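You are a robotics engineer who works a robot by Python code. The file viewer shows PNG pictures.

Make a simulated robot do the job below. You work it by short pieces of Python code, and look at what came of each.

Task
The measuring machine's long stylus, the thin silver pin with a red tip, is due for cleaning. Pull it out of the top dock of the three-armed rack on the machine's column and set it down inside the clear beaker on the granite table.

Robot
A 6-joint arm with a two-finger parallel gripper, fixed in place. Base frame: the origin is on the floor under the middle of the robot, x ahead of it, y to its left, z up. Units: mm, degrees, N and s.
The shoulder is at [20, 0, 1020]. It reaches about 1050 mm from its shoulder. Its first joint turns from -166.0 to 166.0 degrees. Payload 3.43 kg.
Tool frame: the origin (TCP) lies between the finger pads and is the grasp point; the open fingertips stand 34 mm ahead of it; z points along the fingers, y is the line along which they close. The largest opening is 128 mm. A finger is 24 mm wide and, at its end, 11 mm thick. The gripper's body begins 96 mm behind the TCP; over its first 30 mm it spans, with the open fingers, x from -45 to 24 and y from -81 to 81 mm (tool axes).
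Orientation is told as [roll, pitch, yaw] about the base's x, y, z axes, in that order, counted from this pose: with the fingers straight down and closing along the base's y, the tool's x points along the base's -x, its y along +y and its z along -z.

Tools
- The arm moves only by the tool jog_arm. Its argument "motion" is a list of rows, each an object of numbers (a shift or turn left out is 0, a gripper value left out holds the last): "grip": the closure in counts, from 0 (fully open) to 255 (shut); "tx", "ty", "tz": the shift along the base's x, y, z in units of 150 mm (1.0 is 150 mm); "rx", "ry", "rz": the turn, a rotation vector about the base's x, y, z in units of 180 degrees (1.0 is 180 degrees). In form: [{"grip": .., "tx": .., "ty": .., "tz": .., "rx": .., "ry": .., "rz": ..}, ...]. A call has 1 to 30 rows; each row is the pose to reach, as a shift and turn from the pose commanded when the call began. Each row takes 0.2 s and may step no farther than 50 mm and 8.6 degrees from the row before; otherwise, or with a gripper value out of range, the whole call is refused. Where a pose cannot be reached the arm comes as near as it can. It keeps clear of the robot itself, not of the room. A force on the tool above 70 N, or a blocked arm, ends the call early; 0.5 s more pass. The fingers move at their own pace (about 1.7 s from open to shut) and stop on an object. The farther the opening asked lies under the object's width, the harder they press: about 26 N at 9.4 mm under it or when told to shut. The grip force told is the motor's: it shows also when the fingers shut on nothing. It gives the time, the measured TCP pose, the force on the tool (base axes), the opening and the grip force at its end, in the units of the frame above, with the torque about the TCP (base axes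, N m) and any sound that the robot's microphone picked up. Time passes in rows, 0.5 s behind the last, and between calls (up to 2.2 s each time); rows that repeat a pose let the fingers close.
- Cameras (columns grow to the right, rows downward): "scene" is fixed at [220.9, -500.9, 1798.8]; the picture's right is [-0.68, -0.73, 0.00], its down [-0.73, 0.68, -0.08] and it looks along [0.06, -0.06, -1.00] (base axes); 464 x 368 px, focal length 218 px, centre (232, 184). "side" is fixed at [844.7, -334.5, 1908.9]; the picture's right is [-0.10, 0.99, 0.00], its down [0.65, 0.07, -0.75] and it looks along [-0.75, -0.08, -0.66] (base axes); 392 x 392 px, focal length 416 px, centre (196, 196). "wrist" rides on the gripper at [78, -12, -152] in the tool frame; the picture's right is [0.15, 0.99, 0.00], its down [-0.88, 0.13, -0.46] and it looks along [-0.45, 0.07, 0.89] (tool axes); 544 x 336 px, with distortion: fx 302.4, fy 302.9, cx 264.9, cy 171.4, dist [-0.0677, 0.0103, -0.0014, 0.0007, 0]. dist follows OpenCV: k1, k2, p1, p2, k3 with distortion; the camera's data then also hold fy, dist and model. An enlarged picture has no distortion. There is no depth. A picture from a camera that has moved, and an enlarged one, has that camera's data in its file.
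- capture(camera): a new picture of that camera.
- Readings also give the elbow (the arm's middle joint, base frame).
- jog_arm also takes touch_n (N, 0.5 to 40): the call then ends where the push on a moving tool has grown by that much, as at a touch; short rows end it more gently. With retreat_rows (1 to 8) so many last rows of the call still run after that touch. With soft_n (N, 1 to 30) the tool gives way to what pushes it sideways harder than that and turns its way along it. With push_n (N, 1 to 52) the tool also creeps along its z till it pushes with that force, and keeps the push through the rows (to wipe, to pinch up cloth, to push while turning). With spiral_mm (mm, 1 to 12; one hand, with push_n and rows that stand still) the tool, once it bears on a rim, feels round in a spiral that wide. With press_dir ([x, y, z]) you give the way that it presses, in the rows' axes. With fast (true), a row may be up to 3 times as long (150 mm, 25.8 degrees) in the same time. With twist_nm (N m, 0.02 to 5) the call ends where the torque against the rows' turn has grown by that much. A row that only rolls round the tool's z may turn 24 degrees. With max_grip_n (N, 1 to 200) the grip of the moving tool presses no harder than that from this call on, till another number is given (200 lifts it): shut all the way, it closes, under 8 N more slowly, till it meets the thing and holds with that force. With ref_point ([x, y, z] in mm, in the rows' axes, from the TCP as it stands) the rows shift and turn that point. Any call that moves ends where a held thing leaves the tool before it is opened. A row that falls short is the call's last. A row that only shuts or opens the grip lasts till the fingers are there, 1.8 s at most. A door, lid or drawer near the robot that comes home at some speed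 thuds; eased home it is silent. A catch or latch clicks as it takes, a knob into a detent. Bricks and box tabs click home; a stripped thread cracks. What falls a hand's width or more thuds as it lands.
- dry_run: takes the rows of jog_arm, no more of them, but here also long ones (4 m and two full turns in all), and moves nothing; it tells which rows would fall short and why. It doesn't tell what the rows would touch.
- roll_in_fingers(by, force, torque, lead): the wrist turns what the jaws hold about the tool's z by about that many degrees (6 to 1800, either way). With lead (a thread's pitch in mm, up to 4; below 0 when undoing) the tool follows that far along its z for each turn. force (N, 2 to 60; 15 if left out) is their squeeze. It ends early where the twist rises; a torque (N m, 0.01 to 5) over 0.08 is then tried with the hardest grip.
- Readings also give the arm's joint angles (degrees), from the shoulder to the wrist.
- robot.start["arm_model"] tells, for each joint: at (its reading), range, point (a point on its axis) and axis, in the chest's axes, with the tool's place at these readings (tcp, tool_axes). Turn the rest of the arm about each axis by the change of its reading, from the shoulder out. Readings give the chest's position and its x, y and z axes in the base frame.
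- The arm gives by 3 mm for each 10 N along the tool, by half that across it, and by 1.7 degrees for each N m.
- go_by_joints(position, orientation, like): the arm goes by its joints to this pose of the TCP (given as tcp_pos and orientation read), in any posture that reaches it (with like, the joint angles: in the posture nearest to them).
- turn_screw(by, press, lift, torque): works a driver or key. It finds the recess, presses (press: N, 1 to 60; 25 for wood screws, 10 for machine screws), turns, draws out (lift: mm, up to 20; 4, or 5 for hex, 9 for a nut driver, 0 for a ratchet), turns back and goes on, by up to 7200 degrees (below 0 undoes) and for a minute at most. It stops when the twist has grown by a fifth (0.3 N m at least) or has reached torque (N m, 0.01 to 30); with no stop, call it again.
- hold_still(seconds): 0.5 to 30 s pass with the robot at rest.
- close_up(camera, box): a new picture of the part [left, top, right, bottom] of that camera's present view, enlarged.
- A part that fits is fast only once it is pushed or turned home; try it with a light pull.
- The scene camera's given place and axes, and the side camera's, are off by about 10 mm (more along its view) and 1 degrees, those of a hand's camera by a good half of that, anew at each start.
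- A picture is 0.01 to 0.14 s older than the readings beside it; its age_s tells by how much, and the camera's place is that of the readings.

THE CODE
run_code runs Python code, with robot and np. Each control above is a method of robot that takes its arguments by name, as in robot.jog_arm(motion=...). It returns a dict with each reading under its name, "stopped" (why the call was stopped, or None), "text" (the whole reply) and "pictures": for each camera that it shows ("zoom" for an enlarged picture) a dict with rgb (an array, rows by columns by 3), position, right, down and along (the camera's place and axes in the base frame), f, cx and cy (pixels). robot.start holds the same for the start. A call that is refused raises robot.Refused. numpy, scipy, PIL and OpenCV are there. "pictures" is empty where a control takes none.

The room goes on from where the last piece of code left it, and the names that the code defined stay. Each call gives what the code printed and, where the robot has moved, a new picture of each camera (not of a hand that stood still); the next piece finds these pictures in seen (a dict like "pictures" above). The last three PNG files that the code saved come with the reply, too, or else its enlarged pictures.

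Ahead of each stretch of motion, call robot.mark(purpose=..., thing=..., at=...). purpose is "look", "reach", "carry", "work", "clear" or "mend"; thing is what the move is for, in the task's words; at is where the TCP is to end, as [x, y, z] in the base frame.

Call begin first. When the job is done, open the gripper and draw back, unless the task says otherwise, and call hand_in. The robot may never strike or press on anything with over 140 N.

Request:
begin()

```text
The code runs in /workdir/runs/start0.
time: 0.0
tcp_pos: [319.5, -101.8, 1281.7]
orientation: [0.0, 0.1, 0.0]
contact_force: [0.9, 0.1, 0.2]
torque: [-0.02, -0.02, 0.03]
opening: 127.8
gripper_force: 0.1
joint angles: [18.9, -15.8, 0.0, 94.1, 0.0, 101.6, -18.9]
elbow: [-45.1, 22.5, 1414.5]
chest position: [0.5, 0.9, 1018.4]
chest axes: [[1.0, 0.0, -0.0001], [0.0, 1.0, 0.0], [0.0001, 0.0, 1.0]]
at 0 s; pictures: scene, wrist, side
```

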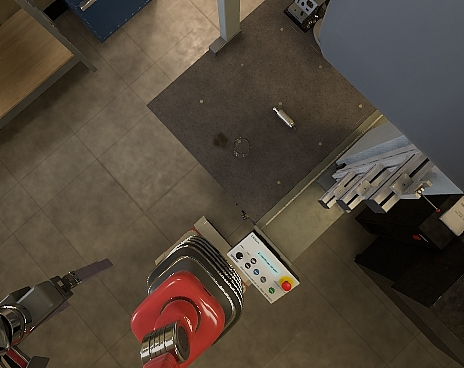

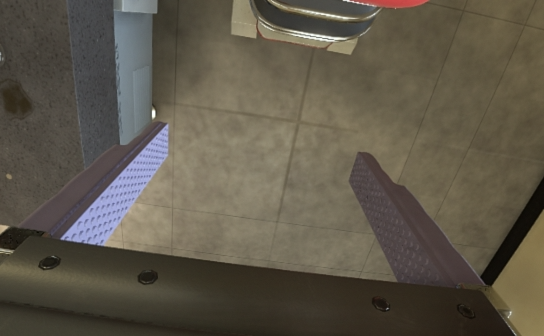

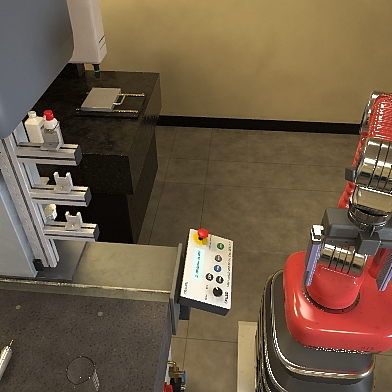

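```python
print(robot.start.keys())
print(robot.start['arm_model'])
for k,p in robot.start['pictures'].items():
    print(k,{a:b for a,b in p.items() if a!='rgb'})
from PIL import Image
def sv(p,n):
    Image.fromarray(p['rgb']).save(n)
r1=robot.close_up(camera='side',box=[0,90,130,270]); 
r2=robot.close_up(camera='scene',box=[300,120,464,250]);
r3=robot.close_up(camera='scene',box=[190,90,310,190]);
for i,r in enumerate([r1,r2,r3]):
    print({a:b for a,b in r['pictures']['zoom'].items() if a!='rgb'}, r['pictures']['zoom']['rgb'].shape)
    sv(r['pictures']['zoom'],f'z{i}.png')
```

```text
dict_keys(['stopped', 'text', 'time', 'tcp_pos', 'orientation', 'contact_force', 'torque', 'opening', 'gripper_force', 'joint angles', 'elbow', 'chest position', 'chest axes', 'pictures', 'arm_model'])
{'at': [18.87, -15.77, 0.0, 94.15, 0.0, 101.63, -18.87], 'range': [[-164.0, 164.0], [-84.0, 118.0], [0.0, 0.0], [2.0, 147.0], [-164.0, 164.0], [-115.0, 115.0], [-172.0, 172.0]], 'point': [[19.9, 0.0, -173.5], [19.9, 0.0, 1.5], [-10.9, 10.5, 116.5], [-46.2, 22.5, 395.8], [65.3, -15.6, 460.9], [318.4, -102.1, 515.9], [318.4, -102.1, 445.9]], 'axis': [[0.0001, 0.0, -1.0], [0.3234, 0.9463, 0.0], [0.0, 0.0, 0.0], [0.3234, 0.9463, 0.0], [0.9268, -0.3167, 0.2016], [0.3234, 0.9463, 0.0], [0.0001, 0.0, -1.0]], 'slides': [False, False, False, False, False, False, False], 'tcp': [318.4, -102.1, 264.9], 'tool_axes': [[-1.0, 0.0, -0.0001], [0.0, 1.0, 0.0], [0.0001, 0.0, -1.0]]}
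scene {'position': array([ 220.9, -500.9, 1798.8]), 'right': array([-0.679 , -0.7342,  0.    ]), 'down': array([-0.7317,  0.6767, -0.0816]), 'along': array([ 0.0599, -0.0554, -0.9967]), 'f': 218.5, 'cx': 232.0, 'cy': 184.0, 'age_s': 0.046}
wrist {'position': array([ 239.5, -113.9, 1435. ]), 'right': array([-1.462e-01,  9.892e-01, -9.000e-04]), 'down': array([0.8804, 0.1306, 0.4559]), 'along': array([ 0.4511,  0.0658, -0.8901]), 'f': 302.4, 'cx': 264.9, 'cy': 171.4, 'fy': 302.9, 'dist': array([-0.0677,  0.0103, -0.0014,  0.0007,  0.    ]), 'model': 'radial', 'age_s': 0.016}
side {'position': array([ 844.7, -334.5, 1908.9]), 'right': array([-0.1029,  0.9947,  0.    ]), 'down': array([ 0.6545,  0.0677, -0.753 ]), 'along': array([-0.749 , -0.0775, -0.658 ]), 'f': 416.1, 'cx': 196.0, 'cy': 196.0, 'age_s': 0.042}
{'position': array([ 844.7, -334.5, 1908.9]), 'right': array([-0.1029,  0.9947,  0.    ]), 'down': array([ 0.6545,  0.0677, -0.753 ]), 'along': array([-0.749 , -0.0775, -0.658 ]), 'f': 906.2, 'cx': 426.8, 'cy': 230.8, 'age_s': 0.042} (392, 392, 3)
{'position': array([ 220.9, -500.9, 1798.8]), 'right': array([-0.679 , -0.7342,  0.    ]), 'down': array([-0.7317,  0.6767, -0.0816]), 'along': array([ 0.0599, -0.0554, -0.9967]), 'f': 618.3, 'cx': -192.4, 'cy': 181.2, 'age_s': 0.046} (368, 464, 3)
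{'position': array([ 220.9, -500.9, 1798.8]), 'right': array([-0.679 , -0.7342,  0.    ]), 'down': array([-0.7317,  0.6767, -0.0816]), 'along': array([ 0.0599, -0.0554, -0.9967]), 'f': 804.2, 'cx': 165.8, 'cy': 345.9, 'age_s': 0.046} (368, 464, 3)
at 0 s; pictures: z0.png, z1.png, z2.png
```

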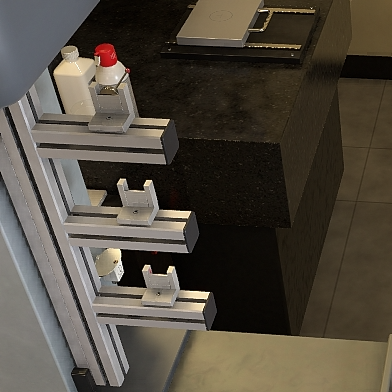

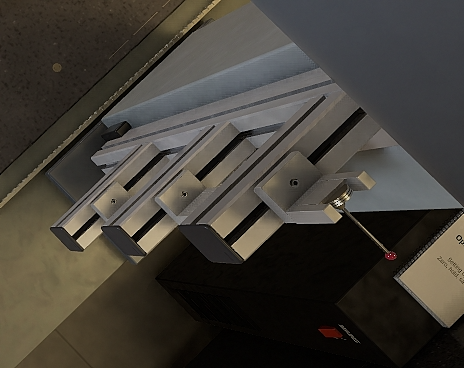

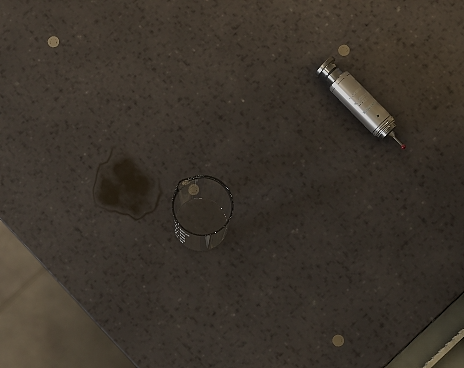

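```python
r1=robot.close_up(camera='side',box=[25,110,80,165]); 
r2=robot.close_up(camera='scene',box=[385,165,455,220]);
r3=robot.close_up(camera='side',box=[45,335,115,392]);
Z={}
for i,r in enumerate([r1,r2,r3]):
    print({a:b for a,b in r['pictures']['zoom'].items() if a!='rgb'}, r['pictures']['zoom']['rgb'].shape)
    Z[i]=r['pictures']['zoom']
    Image.fromarray(Z[i]['rgb']).resize((Z[i]['rgb'].shape[1]*2,Z[i]['rgb'].shape[0]*2),Image.LANCZOS).save(f'z{i}.png')
```

```text
{'position': array([ 844.7, -334.5, 1908.9]), 'right': array([-0.1029,  0.9947,  0.    ]), 'down': array([ 0.6545,  0.0677, -0.753 ]), 'along': array([-0.749 , -0.0775, -0.658 ]), 'f': 2965.7, 'cx': 1218.8, 'cy': 612.9, 'age_s': 0.042} (392, 392, 3)
{'position': array([ 220.9, -500.9, 1798.8]), 'right': array([-0.679 , -0.7342,  0.    ]), 'down': array([-0.7317,  0.6767, -0.0816]), 'along': array([ 0.0599, -0.0554, -0.9967]), 'f': 1448.5, 'cx': -1014.2, 'cy': 127.7, 'age_s': 0.046} (368, 464, 3)
{'position': array([ 844.7, -334.5, 1908.9]), 'right': array([-0.1029,  0.9947,  0.    ]), 'down': array([ 0.6545,  0.0677, -0.753 ]), 'along': array([-0.749 , -0.0775, -0.658 ]), 'f': 2330.2, 'cx': 845.6, 'cy': -705.6, 'age_s': 0.042} (392, 392, 3)
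at 0 s; pictures: z0.png, z1.png, z2.png
```

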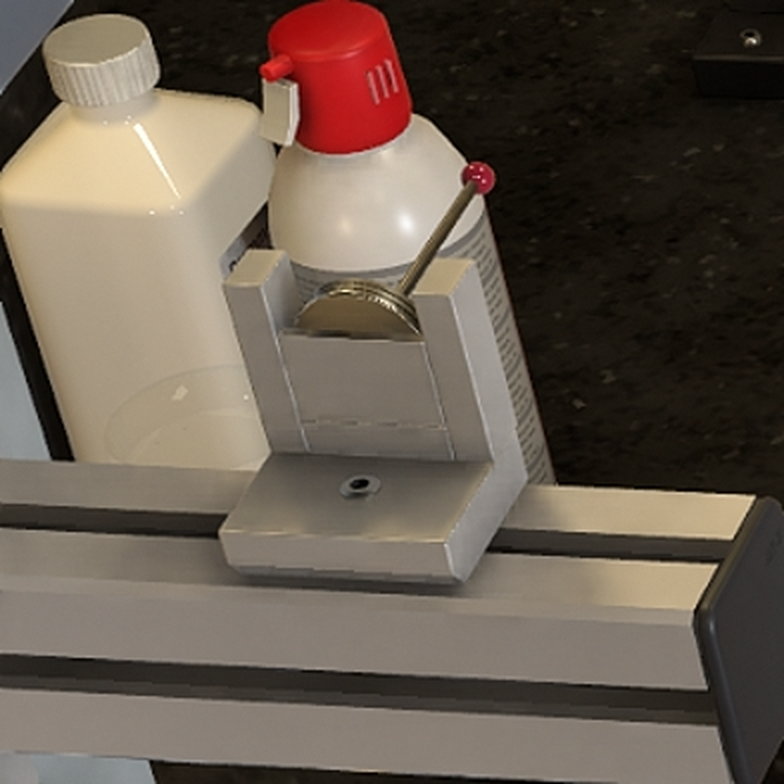

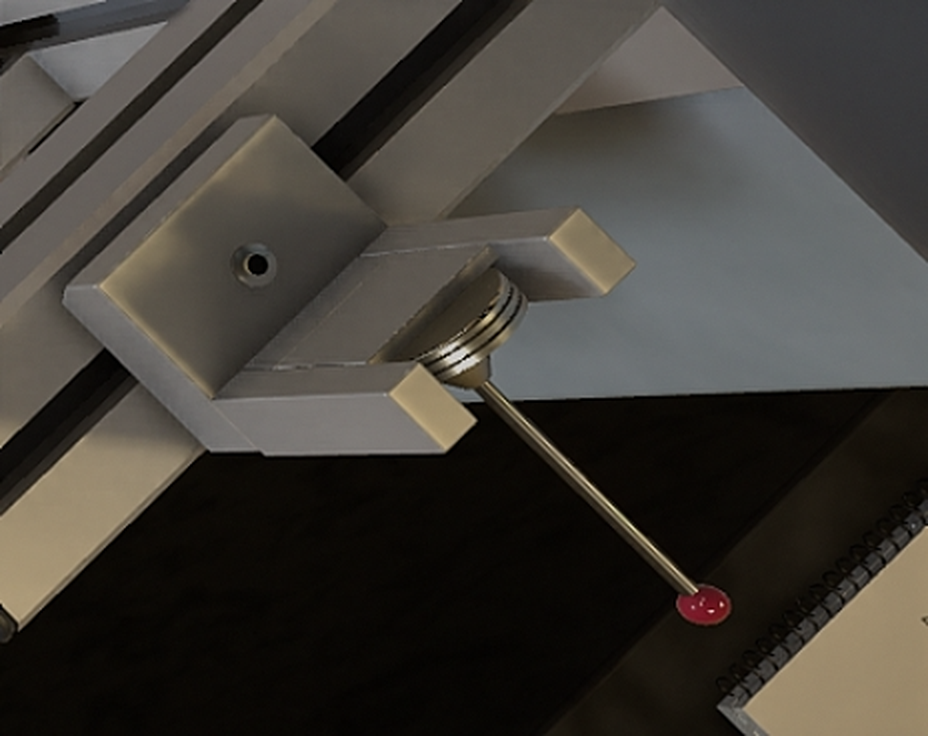

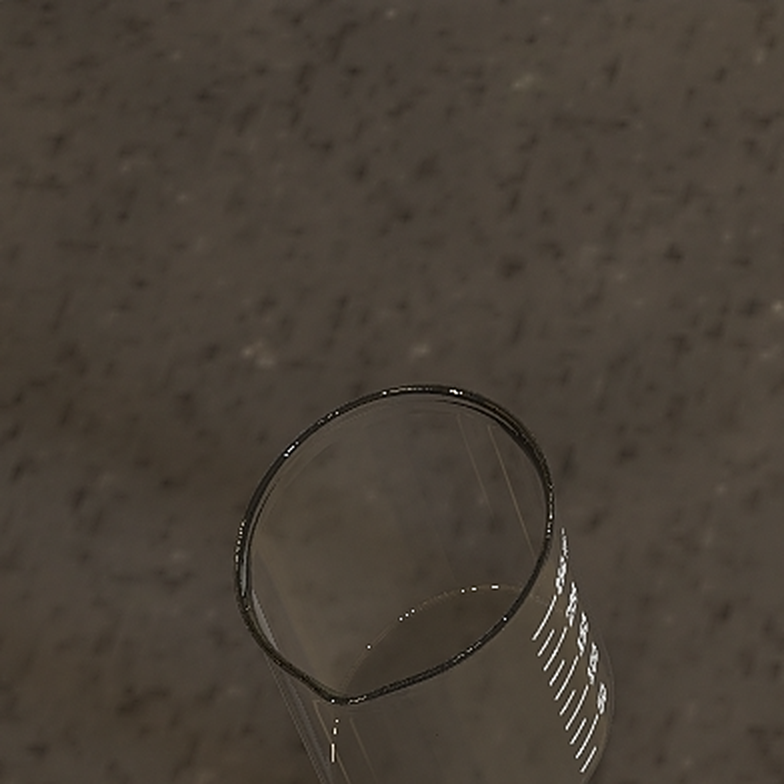

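```python
def ray(p,u,v):
    d=p['right']*(u-p['cx'])/p['f']+p['down']*(v-p['cy'])/p.get('fy',p['f'])+p['along']
    return np.array(p['position'],float),d/np.linalg.norm(d)
def tri(*rs):
    A=np.zeros((3,3));b=np.zeros(3)
    for o,d in rs:
        M=np.eye(3)-np.outer(d,d);A+=M;b+=M@o
    x=np.linalg.solve(A,b)
    return x,[round(float(np.linalg.norm(np.cross(x-o,d))),1) for o,d in rs]
def proj(p,X):
    d=np.array(X)-p['position'];z=d@p['along']
    return np.array([p['cx']+p['f']*(d@p['right'])/z,p['cy']+p.get('fy',p['f'])*(d@p['down'])/z])
def atz(r,z):
    o,d=r;return o+d*(z-o[2])/d[2]
np.set_printoptions(precision=1,suppress=True)
pairs={'tip':((478,178),(704,605)),'screw':((360,485),(255,265)),
'cheekA +x+y':((453,297),(390,397)),'cheekA -x+y':((476,261),(443,453)),'cheekA +x-y':((413,294),(420,363)),
'cheekB +x-y':((224,284),(581,209)),'cheekB +x+y':((260,286),(549,238)),'cheekB -x+y':((287,251),(603,295)),'cheekB -x-y':((250,250),(635,264)),
'base +x+y':((452,543),(100,288)),'base +x-y':((221,530),(274,117))}
for k,(a,b) in pairs.items():
    print(k,tri(ray(Z[0],a[0]/2,a[1]/2),ray(Z[1],b[0]/2,b[1]/2)))
r4=robot.close_up(camera='scene',box=[222,130,262,165]); Z[3]=r4['pictures']['zoom']
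Image.fromarray(Z[3]['rgb']).resize((928,736),Image.LANCZOS).save('z3.png')
for k in ['scene','side']:
    im=robot.start['pictures'][k]['rgb']
    Image.fromarray(im).resize((im.shape[1]*3,im.shape[0]*3),Image.LANCZOS).save(k+'.png')
```

```text
tip (array([-100.2, -815.2, 1314. ]), [5.5, 5.5])
screw (array([ -18.1, -811.3, 1298.8]), [5.5, 5.5])
cheekA +x+y (array([ -31.7, -791. , 1331.7]), [5.4, 5.4])
cheekA -x+y (array([ -43.6, -790.9, 1331.9]), [5.2, 5.2])
cheekA +x-y (array([ -30.6, -797.9, 1332.7]), [5.4, 5.4])
cheekB +x-y (array([ -30.4, -833.6, 1333.3]), [6.1, 6.1])
cheekB +x+y (array([ -30.2, -826.6, 1333.3]), [6.0, 6.0])
cheekB -x+y (array([ -42.5, -826.4, 1333.1]), [6.0, 6.0])
cheekB -x-y (array([ -42.5, -833.6, 1333.1]), [6.2, 6.2])
base +x+y (array([  -3.3, -789.1, 1297.6]), [5.9, 5.9])
base +x-y (array([  -2.5, -831.9, 1298.5]), [6.0, 6.0])
at 0 s; pictures: z3.png, scene.png, side.png
```

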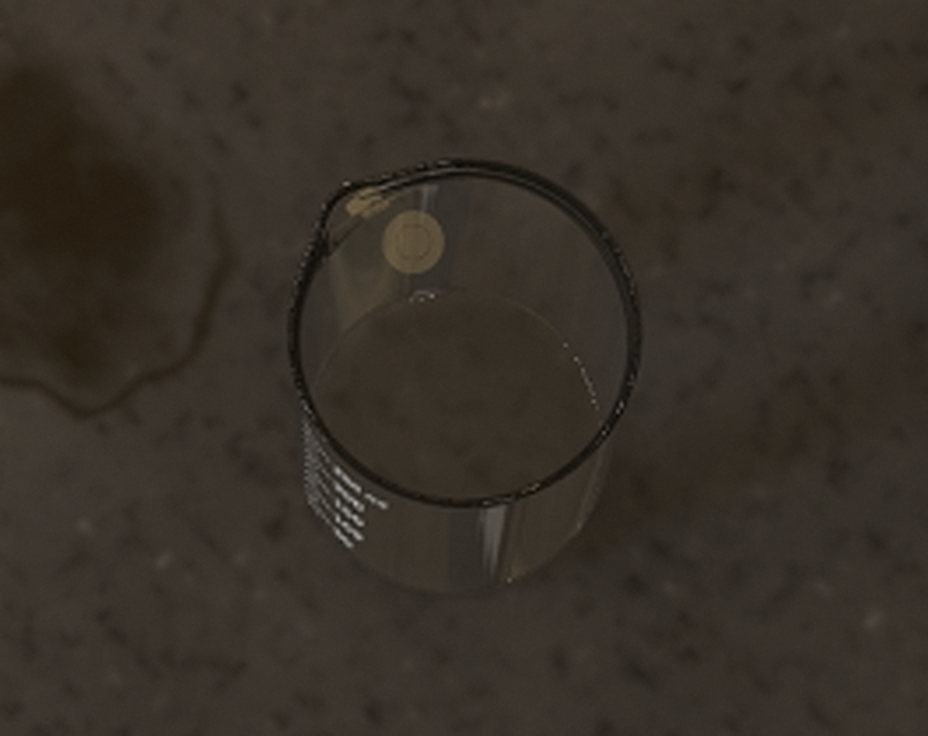

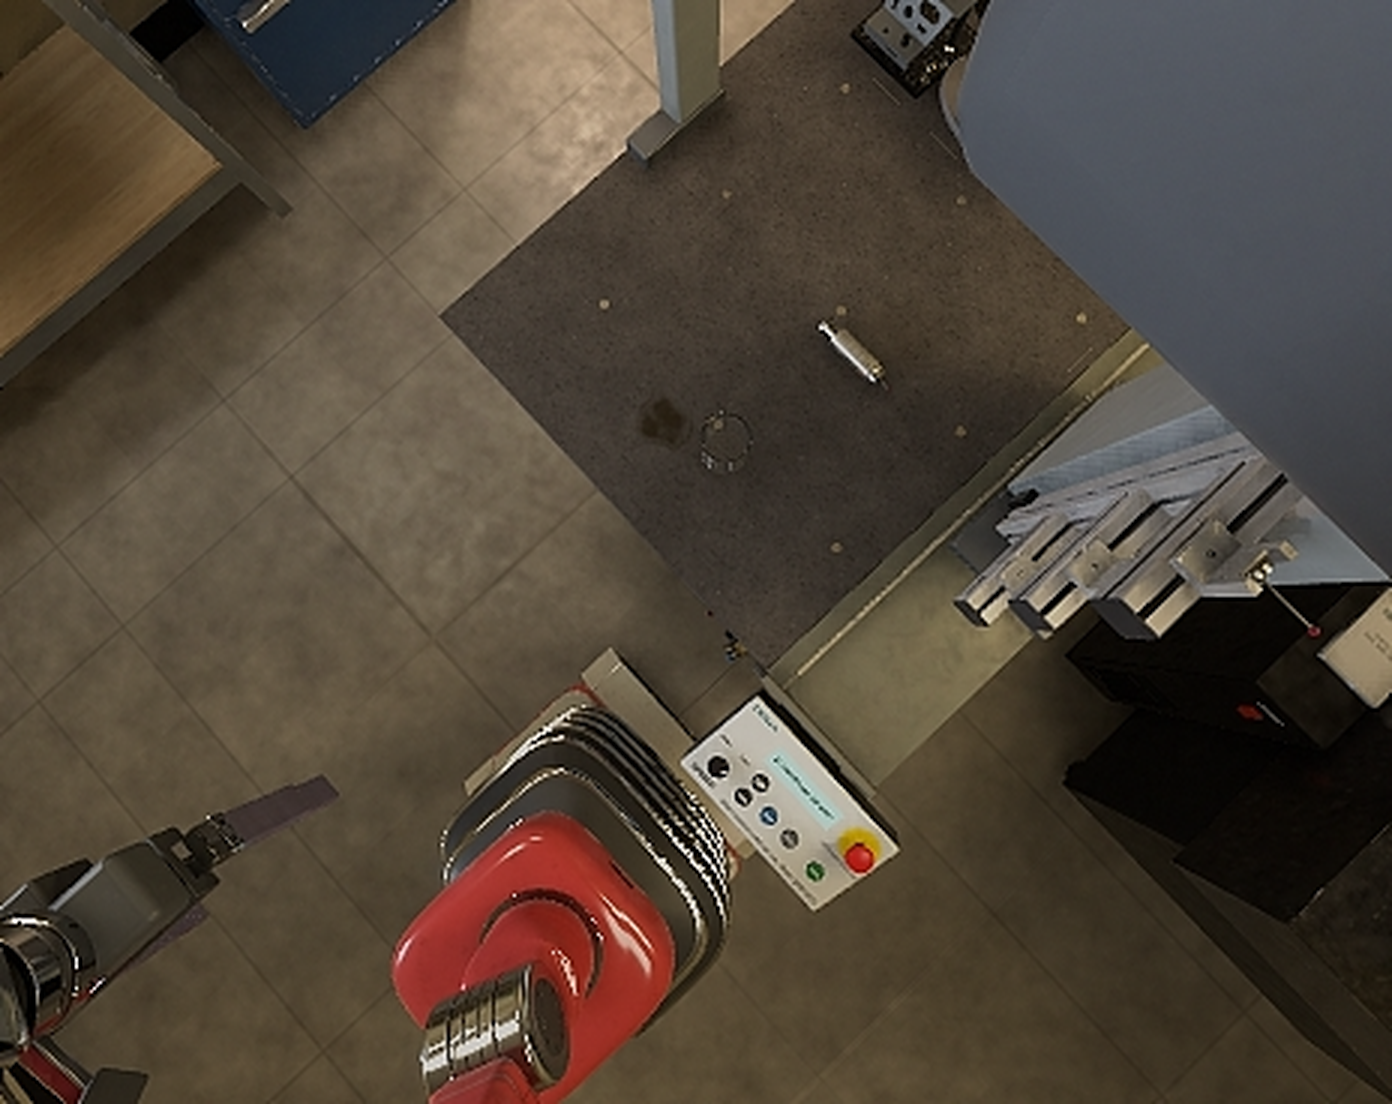

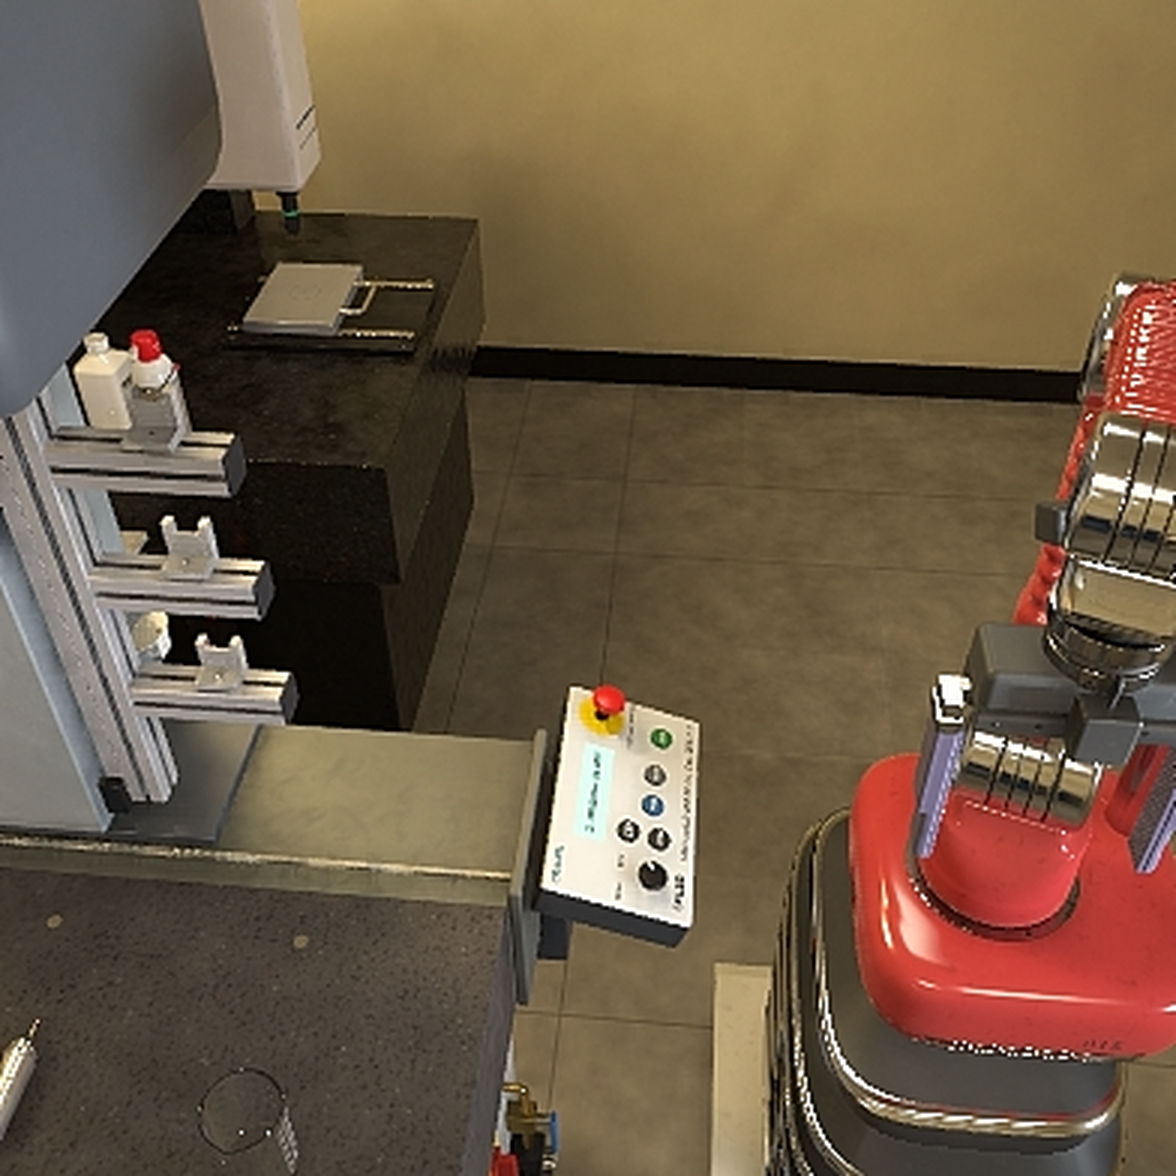

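```python
S=robot.start['pictures']
print('spout',tri(ray(Z[2],343/2,702/2),ray(Z[3],338/2,190/2)))
print('rim c',tri(ray(Z[2],395/2,538/2),ray(Z[3],465/2,333/2)))
for k,(a,b) in {'ins1':((301,941),(836,548)),'ins2':((55,921),(961,432)),'probe tip':((38,1018),(887,389)),'estop':((609,698),(859,858)),'green':((661,739),(815,872)),'knob':((652,876),(718,767))}.items():
    print(k,tri(ray(S['side'],a[0]/3,a[1]/3),ray(S['scene'],b[0]/3,b[1]/3)))
def zoom(cam,box,name,s=2):
    p=robot.close_up(camera=cam,box=box)['pictures']['zoom']
    Image.fromarray(p['rgb']).resize((p['rgb'].shape[1]*s,p['rgb'].shape[0]*s),Image.LANCZOS).save(name+'.png')
    Z[name]=p
    return p
zoom('side',[292,200,392,300],'a');zoom('scene',[0,240,130,345],'b');zoom('wrist',[0,0,544,336],'c');
```

```text
spout (array([ 406.6, -690.1,  870.8]), [7.8, 7.8])
rim c (array([ 367.5, -690.3,  868.2]), [7.0, 7.0])
ins1 (array([ 136. , -718.4,  765.5]), [6.9, 6.9])
ins2 (array([ 134.7, -992.8,  761.5]), [10.1, 10.1])
probe tip (array([ 264.7, -940.6,  797.4]), [8.4, 8.4])
estop (array([-215.9, -422. ,  798.7]), [3.8, 3.8])
green (array([-210.1, -353.9,  738.6]), [2.2, 2.2])
knob (array([  14.1, -353.2,  761.5]), [4.0, 4.0])
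at 0 s; pictures: a.png, b.png, c.png
```

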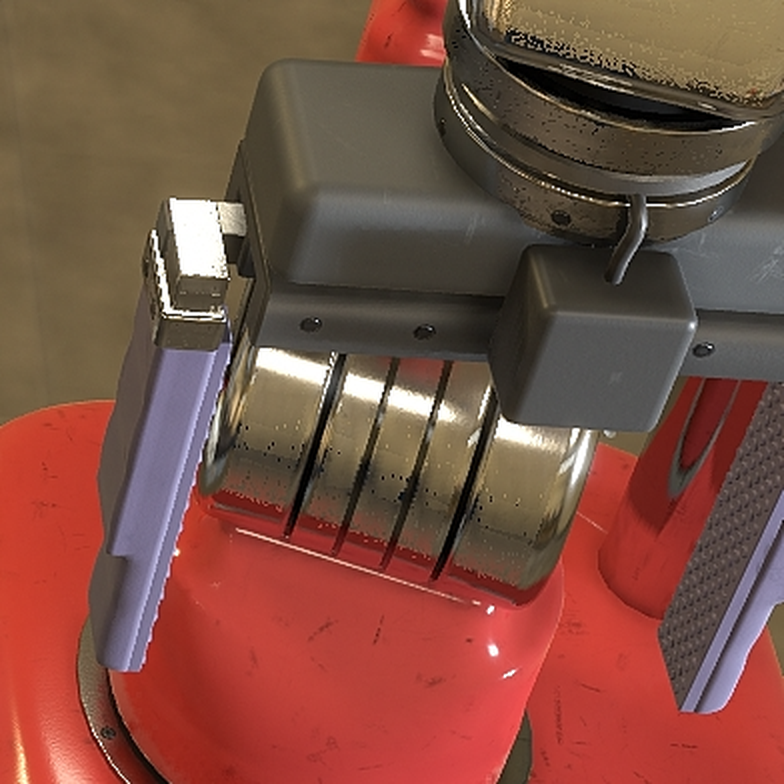

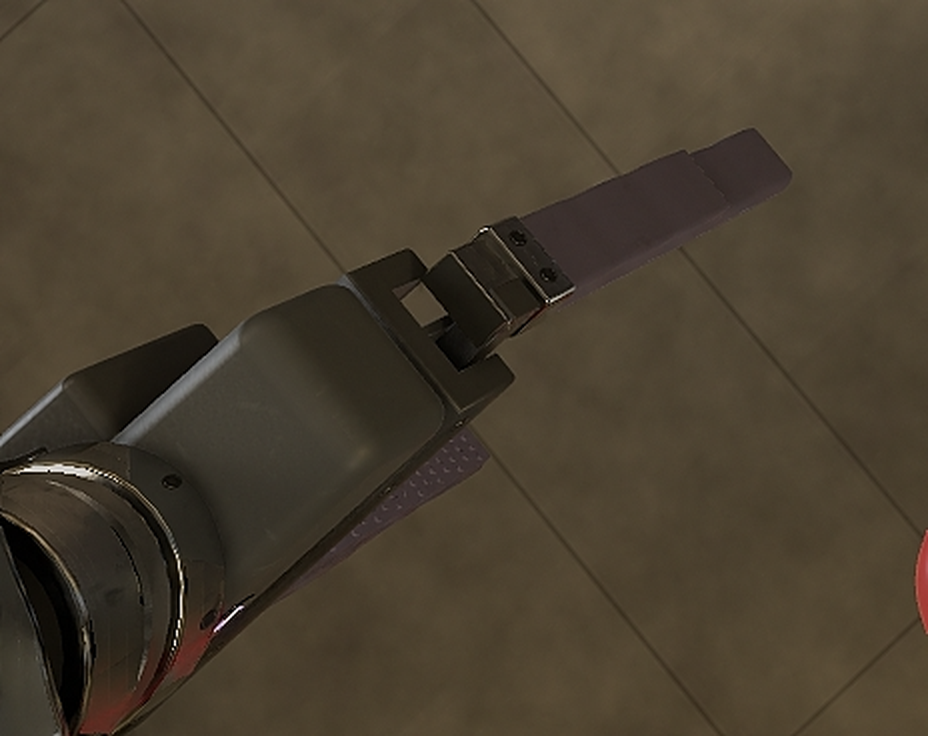

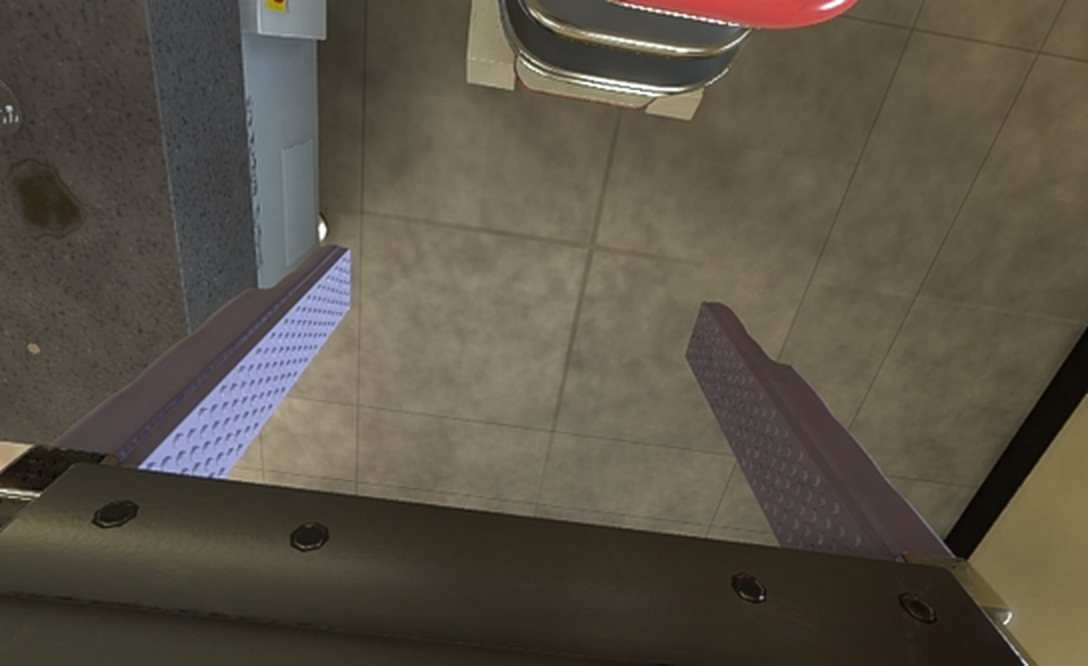

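```python
from scipy.spatial.transform import Rotation as Ro, Slerp
from scipy.optimize import least_squares
R0=np.diag([-1.,1,-1])
def Rof(o): return Ro.from_euler('xyz',o,degrees=True).as_matrix()@R0
am=robot.start['arm_model'];ch=np.array(robot.start['chest position'])
def fk(q):
    R=np.eye(3);t=np.zeros(3);pts=[]
    for i in range(7):
        p=np.array(am['point'][i]);a=np.array(am['axis'][i])
        pts.append(R@p+t+ch)
        if i==2: continue
        Ri=Ro.from_rotvec(a/np.linalg.norm(a)*np.radians(q[i]-am['at'][i])).as_matrix()
        t=t+R@(p-Ri@p);R=R@Ri
    return R@np.array(am['tcp'])+t+ch,R@np.array(am['tool_axes']).T,pts
def ik(P,R,q0):
    def f(x):
        q=np.insert(x,2,0);p,r,_=fk(q)
        return np.r_[p-P,300*Ro.from_matrix(r@R.T).as_rotvec()]
    s=least_squares(f,np.delete(q0,2));return np.insert(s.x,2,0),np.linalg.norm(s.fun)
P0=np.array(robot.start['tcp_pos']);Rs=Rof(robot.start['orientation'])
for c in [(12,-64,34),(-12,-64,34),(12,64,34),(-12,64,34)]:
    X=P0+Rs@np.array(c);print(c,proj(Z['c'],X)*2,proj(Z['a'],X)*2,proj(Z['b'],X)*2)
def Rg(th):
    t=np.radians(th);return np.array([[np.cos(t),np.sin(t),0],[0,0,1],[np.sin(t),-np.cos(t),0]]).T
G=np.array([-72,-815,1314.])
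for th in [45,50,53,55]:
    R=Rg(th)
    for nm,P in [('pre',G-100*R[:,2]),('g',G-22*R[:,2]),('pull',G-22*R[:,2]+[-20,0,0])]:
        print(th,nm,*ik(P,R,np.array([120,50,0,40,90,80,0.])))
print('arm end',tri(ray(S['side'],236/3,433/3),ray(S['scene'],1158/3,638/3)),tri(ray(S['side'],222/3,452/3),ray(S['scene'],1117/3,599/3)))
```

```text
(12, -64, 34) [354.1 244.8] [130.2 592.4] [755.  203.1]
(-12, -64, 34) [353.9 307.2] [139.8 670. ] [710.9 151.4]
(12, 64, 34) [710.3 294.7] [650.9 634.8] [471. 462.]
(-12, 64, 34) [692.  352.1] [672.4 714.2] [427.2 408.9]
45 pre [121.   34.5   0.   62.8  91.8  76.1  -7.6] 6.2516288353488e-13
45 g [114.6  39.    0.   55.4  91.6  69.7  -4.6] 3.5943921060291355e-13
45 pull [116.1  40.8   0.   52.3  91.   71.1  -3.2] 5.159730370395852e-13
50 pre [121.5  40.4   0.   52.9  90.5  81.5  -3.4] 1.0793234454545664e-09
50 g [115.2  44.1   0.   46.6  90.2  75.2  -0.6] 5.475815106905263e-10
50 pull [116.7  46.3   0.   42.5  89.7  76.7   1.2] 2.6247393292076192e-11
53 pre [121.6  44.7   0.   45.5  90.   84.6  -0.2] 2.6240376314642566e-11
53 g [115.5  47.8   0.   39.9  89.5  78.5   2.4] 4.0564790187449227e-11
53 pull [116.9  50.7   0.   34.7  89.2  79.9   4.7] 3.226850158757268e-11
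55 pre [121.7  48.    0.   39.5  89.9  86.7   2.5] 1.199031512767201e-12
55 g [115.6  50.9   0.   34.3  89.2  80.6   4.9] 7.429678890387872e-10
55 pull [117.   54.6   0.   27.3  88.9  82.1   8.1] 5.811657356227326e-13
arm end (array([ -41.2, -743.4, 1285.6]), [3.8, 3.8]) (array([   7.2, -736.4, 1299.1]), [2.8, 2.8])
at 0 s; pictures: none, as the robot has not moved
```

```python
TH=52;RG=Rg(TH)
Ppre=G-95*RG[:,2]
q0=np.array(am['at']);q1,_=ik(Ppre,RG,np.array([120,50,0,40,90,80,0.]))
cmdP=P0.copy();cmdR=Rs.copy()
def rows_of(poses,grips=None):
    out=[]
    for i,(p,r) in enumerate(poses):
        d=(p-cmdP)/150;w=Ro.from_matrix(r@cmdR.T).as_rotvec()/np.pi
        row=dict(tx=float(d[0]),ty=float(d[1]),tz=float(d[2]),rx=float(w[0]),ry=float(w[1]),rz=float(w[2]))
        if grips is not None and grips[i] is not None: row['grip']=float(grips[i])
        out.append(row)
    return out
def ease(n,a=0.25):
    t=(np.arange(n)+.5)/n;v=np.minimum(1,np.minimum(t,1-t)/a);return np.cumsum(v)/v.sum()
poses=[];pp,pr=P0,Rs
for s in ease(30,0.2):
    w=np.array([1-(1-s)**1.3,s**1.8,0,s**1.8,s,s,s])
    q=q0+(q1-q0)*w;p,r,pts=fk(q);r=Ro.from_matrix(r).as_matrix();poses.append((p,r))
    print(p,'tip',p+34*r[:,2],'wrist',pts[5],round(np.linalg.norm(p-pp),1),round(np.degrees(Ro.from_matrix(r@pr.T).magnitude()),1));pp,pr=p,r
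rows=rows_of(poses,list(np.minimum(170,np.linspace(8,240,30)).round()))
print(robot.dry_run(motion=rows)['text'])
```

```text
[ 318.8 -102.4 1283.3] tip [ 318.9 -102.3 1249.3] wrist [ 318.1 -103.6 1534.3] 1.9 0.6
[ 318.6 -106.2 1283.4] tip [ 319.  -105.5 1249.4] wrist [ 315.6 -110.8 1534.3] 3.8 1.7
[ 318.4 -112.6 1283.6] tip [ 319.4 -111.2 1249.6] wrist [ 311.5 -122.8 1534.3] 6.4 2.8
[ 318.7 -121.9 1284.2] tip [ 320.4 -119.6 1250.3] wrist [ 305.6 -139.5 1534.2] 9.4 3.9
[ 319.5 -134.7 1285.4] tip [ 322.5 -131.2 1251.7] wrist [ 297.5 -160.8 1534.1] 12.9 5.0
[ 320.9 -151.8 1287.7] tip [ 325.6 -147.  1254.3] wrist [ 286.6 -186.8 1533.8] 17.3 6.1
[ 322.6 -172.4 1291. ] tip [ 329.2 -166.6 1258.1] wrist [ 273.5 -215.1 1533.4] 20.9 6.6
[ 323.8 -195.2 1295.1] tip [ 332.6 -188.7 1262.9] wrist [ 258.9 -243.3 1532.7] 23.2 6.6
[ 324.  -220.4 1299.9] tip [ 335.1 -213.5 1268.5] wrist [ 242.4 -271.4 1531.7] 25.7 6.6
[ 322.8 -248.  1305.2] tip [ 336.1 -241.  1274.7] wrist [ 224.1 -299.4 1530.2] 28.1 6.6
[ 319.5 -277.8 1311. ] tip [ 335.1 -271.1 1281.6] wrist [ 203.7 -327.2 1528.2] 30.6 6.5
[ 313.6 -309.7 1317.2] tip [ 331.6 -303.6 1288.9] wrist [ 181.2 -354.6 1525.6] 33.0 6.5
[ 304.8 -343.3 1323.4] tip [ 324.9 -338.1 1296.5] wrist [ 156.3 -381.4 1522.2] 35.3 6.5
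[ 292.6 -378.3 1329.6] tip [ 314.7 -374.4 1304.2] wrist [ 129.1 -407.4 1517.9] 37.6 6.4
[ 276.7 -414.3 1335.7] tip [ 300.8 -411.9 1311.7] wrist [  99.6 -432.5 1512.5] 39.8 6.4
[ 257.  -450.8 1341.2] tip [ 282.7 -450.1 1318.9] wrist [  67.7 -456.3 1506. ] 41.9 6.3
[ 233.3 -487.3 1346.2] tip [ 260.4 -488.5 1325.6] wrist [  33.7 -478.7 1498.1] 43.8 6.3
[ 205.6 -523.3 1350.3] tip [ 233.8 -526.5 1331.6] wrist [  -2.4 -499.4 1488.7] 45.6 6.2
[ 174.1 -558.1 1353.4] tip [ 203.1 -563.5 1336.6] wrist [ -40.3 -518.2 1477.7] 47.1 6.1
[ 138.9 -591.4 1355.2] tip [ 168.5 -599.1 1340.4] wrist [ -79.7 -535.  1464.9] 48.5 6.1
[ 100.5 -622.7 1355.5] tip [ 130.4 -632.6 1342.7] wrist [-120.1 -549.6 1450.2] 49.5 6.0
[  59.5 -651.5 1354.1] tip [  89.4 -663.6 1343.3] wrist [-161.2 -562.  1433.3] 50.2 5.9
[  16.5 -677.6 1350.7] tip [  46.1 -691.9 1342.1] wrist [-202.3 -572.2 1414.3] 50.4 5.8
[ -27.6 -700.8 1345.2] tip [   1.5 -717.1 1338.7] wrist [-242.6 -580.5 1392.9] 50.1 5.6
[ -67.8 -719.7 1338.1] tip [ -39.3 -737.7 1333.6] wrist [-278.2 -586.8 1371.2] 45.0 5.0
[ -99.5 -733.5 1330.7] tip [ -71.6 -752.8 1327.9] wrist [-305.4 -591.5 1351.9] 35.4 4.0
[-122.6 -743.6 1324. ] tip [ -95.2 -763.7 1322.4] wrist [-324.7 -595.3 1335.9] 26.0 3.0
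[-137.4 -750.6 1318.6] tip [-110.3 -771.3 1317.9] wrist [-336.9 -598.5 1323.9] 17.2 2.0
[-144.9 -755.  1315.2] tip [-118.1 -775.8 1315. ] wrist [-343.1 -600.9 1316.5] 9.4 1.2
[-146.9 -756.5 1314. ] tip [-120.1 -777.4 1314. ] wrist [-344.7 -602.  1314. ] 2.8 0.4
every row is in reach
at 0 s; pictures: scene, wrist, side
```

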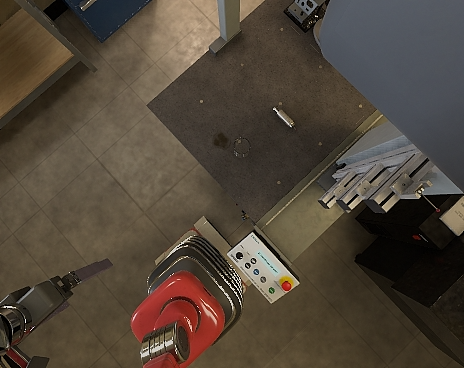

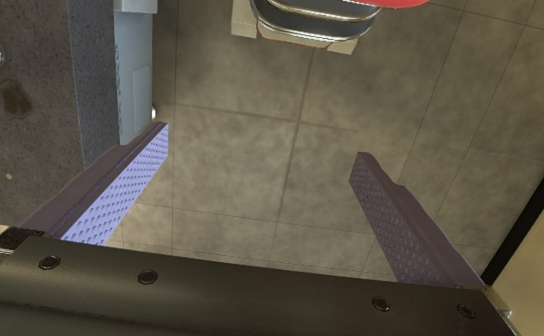

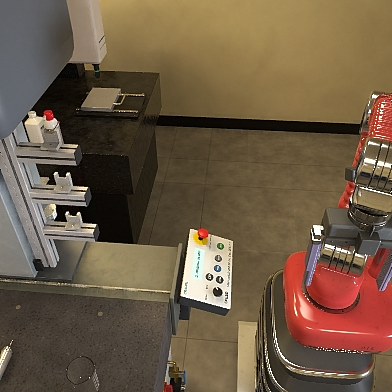

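```python
def bez(C,ss):
    C=np.array(C,float);t=np.linspace(0,1,400)[:,None];n=len(C)-1
    from math import comb
    B=sum(comb(n,i)*(1-t)**(n-i)*t**i*C[i] for i in range(n+1))
    L=np.r_[0,np.cumsum(np.linalg.norm(np.diff(B,axis=0),axis=1))];L/=L[-1]
    return np.stack([np.interp(ss,L,B[:,k]) for k in range(3)],1)
def path(C,Rend,n,a=0.25,rf=lambda s:s):
    ss=ease(n,a);ps=bez([cmdP]+list(C),ss);sl=Slerp([0,1],Ro.from_matrix([cmdR,Rend]))
    return [(p,sl(min(1,max(0,rf(s)))).as_matrix()) for p,s in zip(ps,ss)]
def check(poses,q):
    pp,pr=cmdP,cmdR
    for p,r in poses:
        q,e=ik(p,r,q);pts=fk(q)[2]
        print(p,'tip',p+34*r[:,2],'wr',pts[5],'q',q,round(e,1),round(np.linalg.norm(p-pp),1),round(np.degrees(Ro.from_matrix(r@pr.T).magnitude()),1));pp,pr=p,r
Pa=np.array([-150,-700,1316.])
poses=path([(290,-420,1300),(-90,-540,1320),Pa],RG,28,0.2)
check(poses,q0)
rows=rows_of(poses,list(np.minimum(160,np.linspace(8,220,28)).round()))
print(robot.dry_run(motion=rows)['text'])
```

```text
[ 319.2 -104.9 1281.9] tip [ 319.4 -104.8 1247.9] wr [ 318.  -105.7 1532.9] q [ 19.7 -15.7   0.   94.3   0.3 101.2 -19.3] 0.0 3.1 0.6
[ 318.2 -114.2 1282.4] tip [ 319.  -113.7 1248.4] wr [ 311.9 -117.3 1533.3] q [ 22.1 -15.9   0.   94.4   1.2 100.5 -20.3] 0.0 9.3 1.7
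[ 316.  -129.5 1283.3] tip [ 318.  -128.6 1249.4] wr [ 301.1 -136.5 1533.8] q [ 26.1 -16.2   0.   94.6   2.9  99.3 -22.1] 0.0 15.6 2.9
[ 311.9 -150.9 1284.6] tip [ 315.6 -149.3 1250.9] wr [ 284.9 -162.5 1533.9] q [ 31.7 -16.4   0.   94.7   5.6  97.8 -24.6] 0.0 21.8 4.0
[ 305.  -178.  1286.3] tip [ 310.8 -175.7 1252.9] wr [ 262.2 -194.8 1533.1] q [ 39.  -16.4   0.   94.9   9.2  96.2 -27.9] 0.0 28.0 5.2
[ 294.1 -210.4 1288.5] tip [ 302.5 -207.4 1255.7] wr [ 231.9 -232.1 1530.7] q [ 47.8 -16.    0.   94.9  14.   94.9 -31.9] 0.0 34.2 6.3
[ 280.2 -242.3 1290.6] tip [ 291.3 -238.9 1258.7] wr [ 198.3 -267.3 1526.6] q [ 56.4 -15.2   0.   94.8  19.1  94.2 -35.7] 0.0 34.9 6.4
[ 263.9 -273.  1292.8] tip [ 277.6 -269.4 1261.9] wr [ 162.7 -299.6 1521. ] q [ 64.6 -14.    0.   94.6  24.3  94.1 -39. ] 0.0 34.9 6.4
[ 245.3 -302.4 1295. ] tip [ 261.6 -298.8 1265.3] wr [ 125.4 -328.9 1513.9] q [ 72.3 -12.3   0.   94.2  29.3  94.5 -41.8] 0.0 34.9 6.4
[ 224.8 -330.5 1297.1] tip [ 243.5 -327.2 1268.9] wr [  86.9 -355.1 1505.4] q [ 79.4 -10.3   0.   93.7  34.1  95.3 -43.9] 0.0 34.9 6.4
[ 202.7 -357.4 1299.2] tip [ 223.7 -354.5 1272.6] wr [  48.  -378.4 1495.7] q [ 85.8  -8.    0.   92.9  38.7  96.2 -45.2] 0.0 34.9 6.4
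[ 179.3 -383.1 1301.2] tip [ 202.3 -380.9 1276.3] wr [   8.9 -398.8 1484.8] q [ 91.6  -5.5   0.   92.   43.   97.3 -45.9] 0.0 34.9 6.4
[ 154.7 -407.7 1303.1] tip [ 179.7 -406.5 1280.1] wr [ -29.9 -416.6 1473. ] q [ 96.9  -2.8   0.   90.9  47.2  98.4 -45.8] 0.0 34.9 6.4
[ 129.2 -431.4 1305. ] tip [ 155.9 -431.4 1284. ] wr [ -67.9 -432.  1460.4] q [101.5   0.1   0.   89.6  51.2  99.3 -45.1] 0.0 34.9 6.4
[ 103.  -454.4 1306.8] tip [ 131.2 -455.7 1287.8] wr [-104.9 -445.2 1447.1] q [105.7   3.    0.   88.2  55.1 100.2 -43.8] 0.0 34.9 6.4
[  76.3 -476.8 1308.4] tip [ 105.7 -479.5 1291.5] wr [-140.4 -456.4 1433.4] q [109.4   6.    0.   86.6  58.9 100.8 -42. ] 0.0 34.9 6.4
[  49.3 -498.7 1310. ] tip [  79.6 -503.1 1295.2] wr [-174.2 -466.1 1419.5] q [112.6   9.1   0.   84.8  62.7 101.1 -39.6] 0.0 34.9 6.4
[  22.1 -520.4 1311.5] tip [  53.  -526.6 1298.8] wr [-206.2 -474.6 1405.4] q [115.5  12.2   0.   82.9  66.4 101.1 -36.7] 0.0 34.9 6.4
[  -5.2 -542.1 1312.8] tip [  26.1 -550.2 1302.2] wr [-235.9 -482.3 1391.5] q [117.9  15.2   0.   80.8  70.1 100.7 -33.5] 0.0 34.9 6.4
[ -32.2 -564.1 1314. ] tip [  -0.9 -574.2 1305.4] wr [-263.3 -489.5 1377.8] q [120.   18.3   0.   78.5  73.7  99.9 -29.9] 0.0 34.9 6.4
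[ -58.8 -586.7 1315. ] tip [ -27.7 -598.8 1308.3] wr [-287.9 -496.9 1364.6] q [121.8  21.3   0.   76.1  77.2  98.6 -26. ] 0.0 34.9 6.4
[ -84.4 -610.2 1315.8] tip [ -54.  -624.5 1310.9] wr [-309.5 -505.  1351.9] q [123.1  24.3   0.   73.4  80.7  96.8 -21.8] 0.0 34.9 6.4
[-108.2 -634.9 1316.3] tip [ -78.5 -651.2 1313.1] wr [-327.1 -514.4 1340.1] q [124.   27.3   0.   70.6  83.9  94.3 -17.5] 0.0 34.2 6.3
[-125.8 -656.6 1316.5] tip [ -97.  -674.6 1314.6] wr [-338.3 -523.7 1331. ] q [124.4  29.7   0.   68.1  86.4  91.8 -13.9] 0.0 28.0 5.2
[-137.8 -674.8 1316.4] tip [-109.9 -694.1 1315.4] wr [-344.3 -532.4 1324.3] q [124.4  31.6   0.   66.1  88.3  89.5 -11.1] 0.0 21.8 4.0
[-145.1 -688.5 1316.2] tip [-117.8 -708.8 1315.8] wr [-347.  -539.4 1319.6] q [124.2  32.9   0.   64.7  89.5  87.7  -9.1] 0.0 15.6 2.9
[-148.9 -697.1 1316.1] tip [-121.9 -717.9 1316. ] wr [-347.7 -543.9 1316.9] q [124.   33.6   0.   63.8  90.3  86.4  -7.9] 0.0 9.3 1.7
[-150. -700. 1316.] tip [-123.2 -720.9 1316. ] wr [-347.8 -545.5 1316. ] q [124.   33.9   0.   63.5  90.5  86.   -7.5] 0.0 3.1 0.6
every row is in reach
at 0 s; pictures: scene, wrist, side
```

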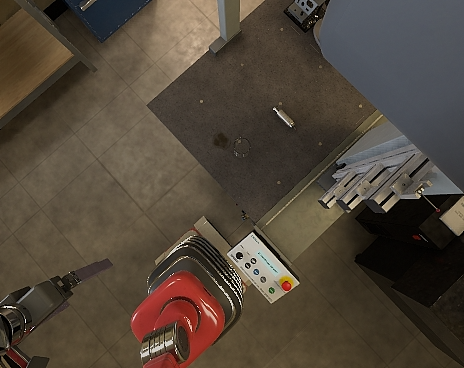

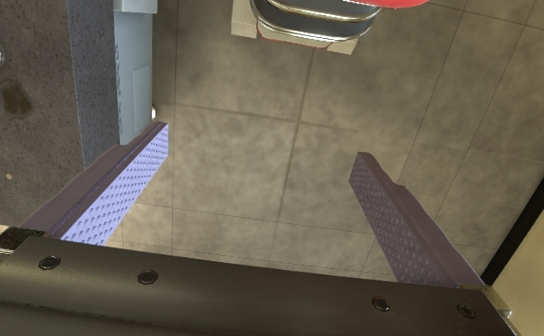

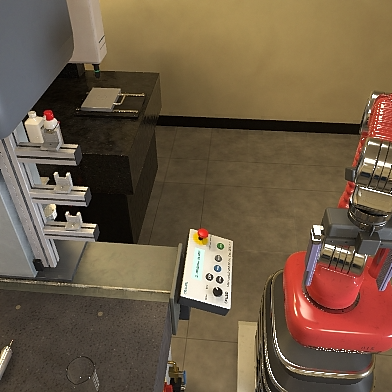

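```python
def go(poses,grips=None,**kw):
    global cmdP,cmdR,last
    last=robot.jog_arm(motion=rows_of(poses,grips),**kw)
    print(last['text'])
    if last['stopped'] is None: cmdP,cmdR=np.array(poses[-1][0]),np.array(poses[-1][1])
    else: cmdP,cmdR=np.array(last['tcp_pos']),Rof(last['orientation'])
    return last
Pa=np.array([-132,-700,1316.])
poses=path([(290,-420,1300),(-90,-530,1320),Pa],RG,27,0.2)
robot.mark(purpose='reach',thing='long stylus in the top dock',at=[float(x) for x in Pa])
rA=go(poses,list(np.minimum(160,np.linspace(8,220,27)).round()))
```

```text
time: 6.5
tcp_pos: [-132.5, -700.0, 1316.7]
orientation: [90.0, -0.1, -128.0]
contact_force: [-0.3, 0.2, -0.1]
torque: [-0.05, 0.01, -0.01]
opening: 47.2
gripper_force: 0.1
joint angles: [122.7, 32.0, 0.0, 66.3, 90.7, 84.8, -8.4]
elbow: [-109.6, -206.6, 1337.1]
joints allow a turn about the tool's z of: [180.0, -160.0]
chest position: [0.2, 0.8, 1018.4]
chest axes: [[1.0, 0.0, 0.0002], [0.0, 1.0, 0.0001], [-0.0002, -0.0001, 1.0]]
at 6 s; pictures: scene, wrist, side
```

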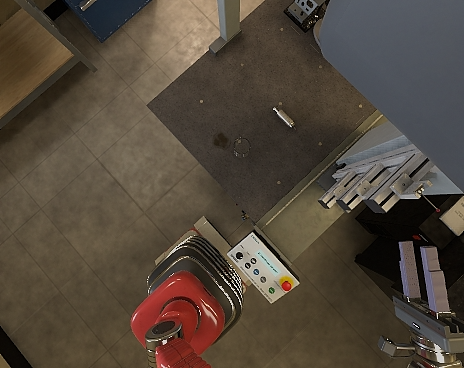

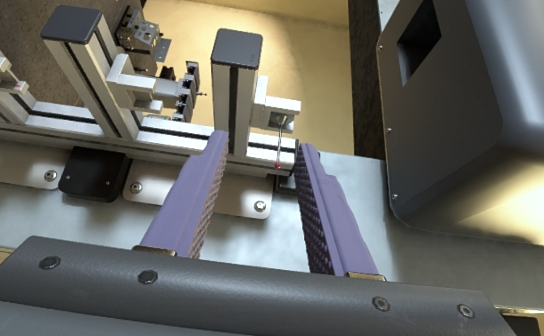

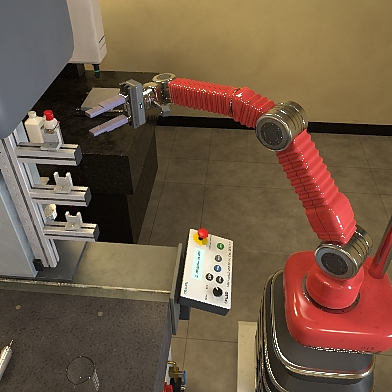

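```python
zoom('wrist',[200,90,330,180],'wA');zoom('scene',[385,225,455,280],'sA');zoom('side',[75,90,130,145],'dA');
PA=np.array(rA['tcp_pos']);RA=Rof(rA['orientation'])
for c in [(12,-23.6,34),(-12,-23.6,34),(12,23.6,34),(-12,23.6,34),(12,34.6,34),(-12,34.6,34)]:
    X=PA+RA@np.array(c);print(c,proj(Z['wA'],X)*2,proj(Z['sA'],X)*2,proj(Z['dA'],X)*2)
print(proj(Z['wA'],[-100.2,-815.2,1314])*2)
```

```text
(12, -23.6, 34) [288.6 272.1] [138.2 231.8] [279.5 580.1]
(-12, -23.6, 34) [264.4 514.9] [277.2 220. ] [206.2 533.7]
(12, 23.6, 34) [810. 345.] [364.4 287.8] [239.3 364.3]
(-12, 23.6, 34) [759.6 580.4] [517.9 274.8] [164.5 319. ]
(12, 34.6, 34) [929.1 361.6] [424.1 302.6] [229.6 312.2]
(-12, 34.6, 34) [872.8 595.4] [581.4 289.3] [154.4 267.2]
[434.5 739.6]
at 6 s; pictures: wA.png, sA.png, dA.png
```

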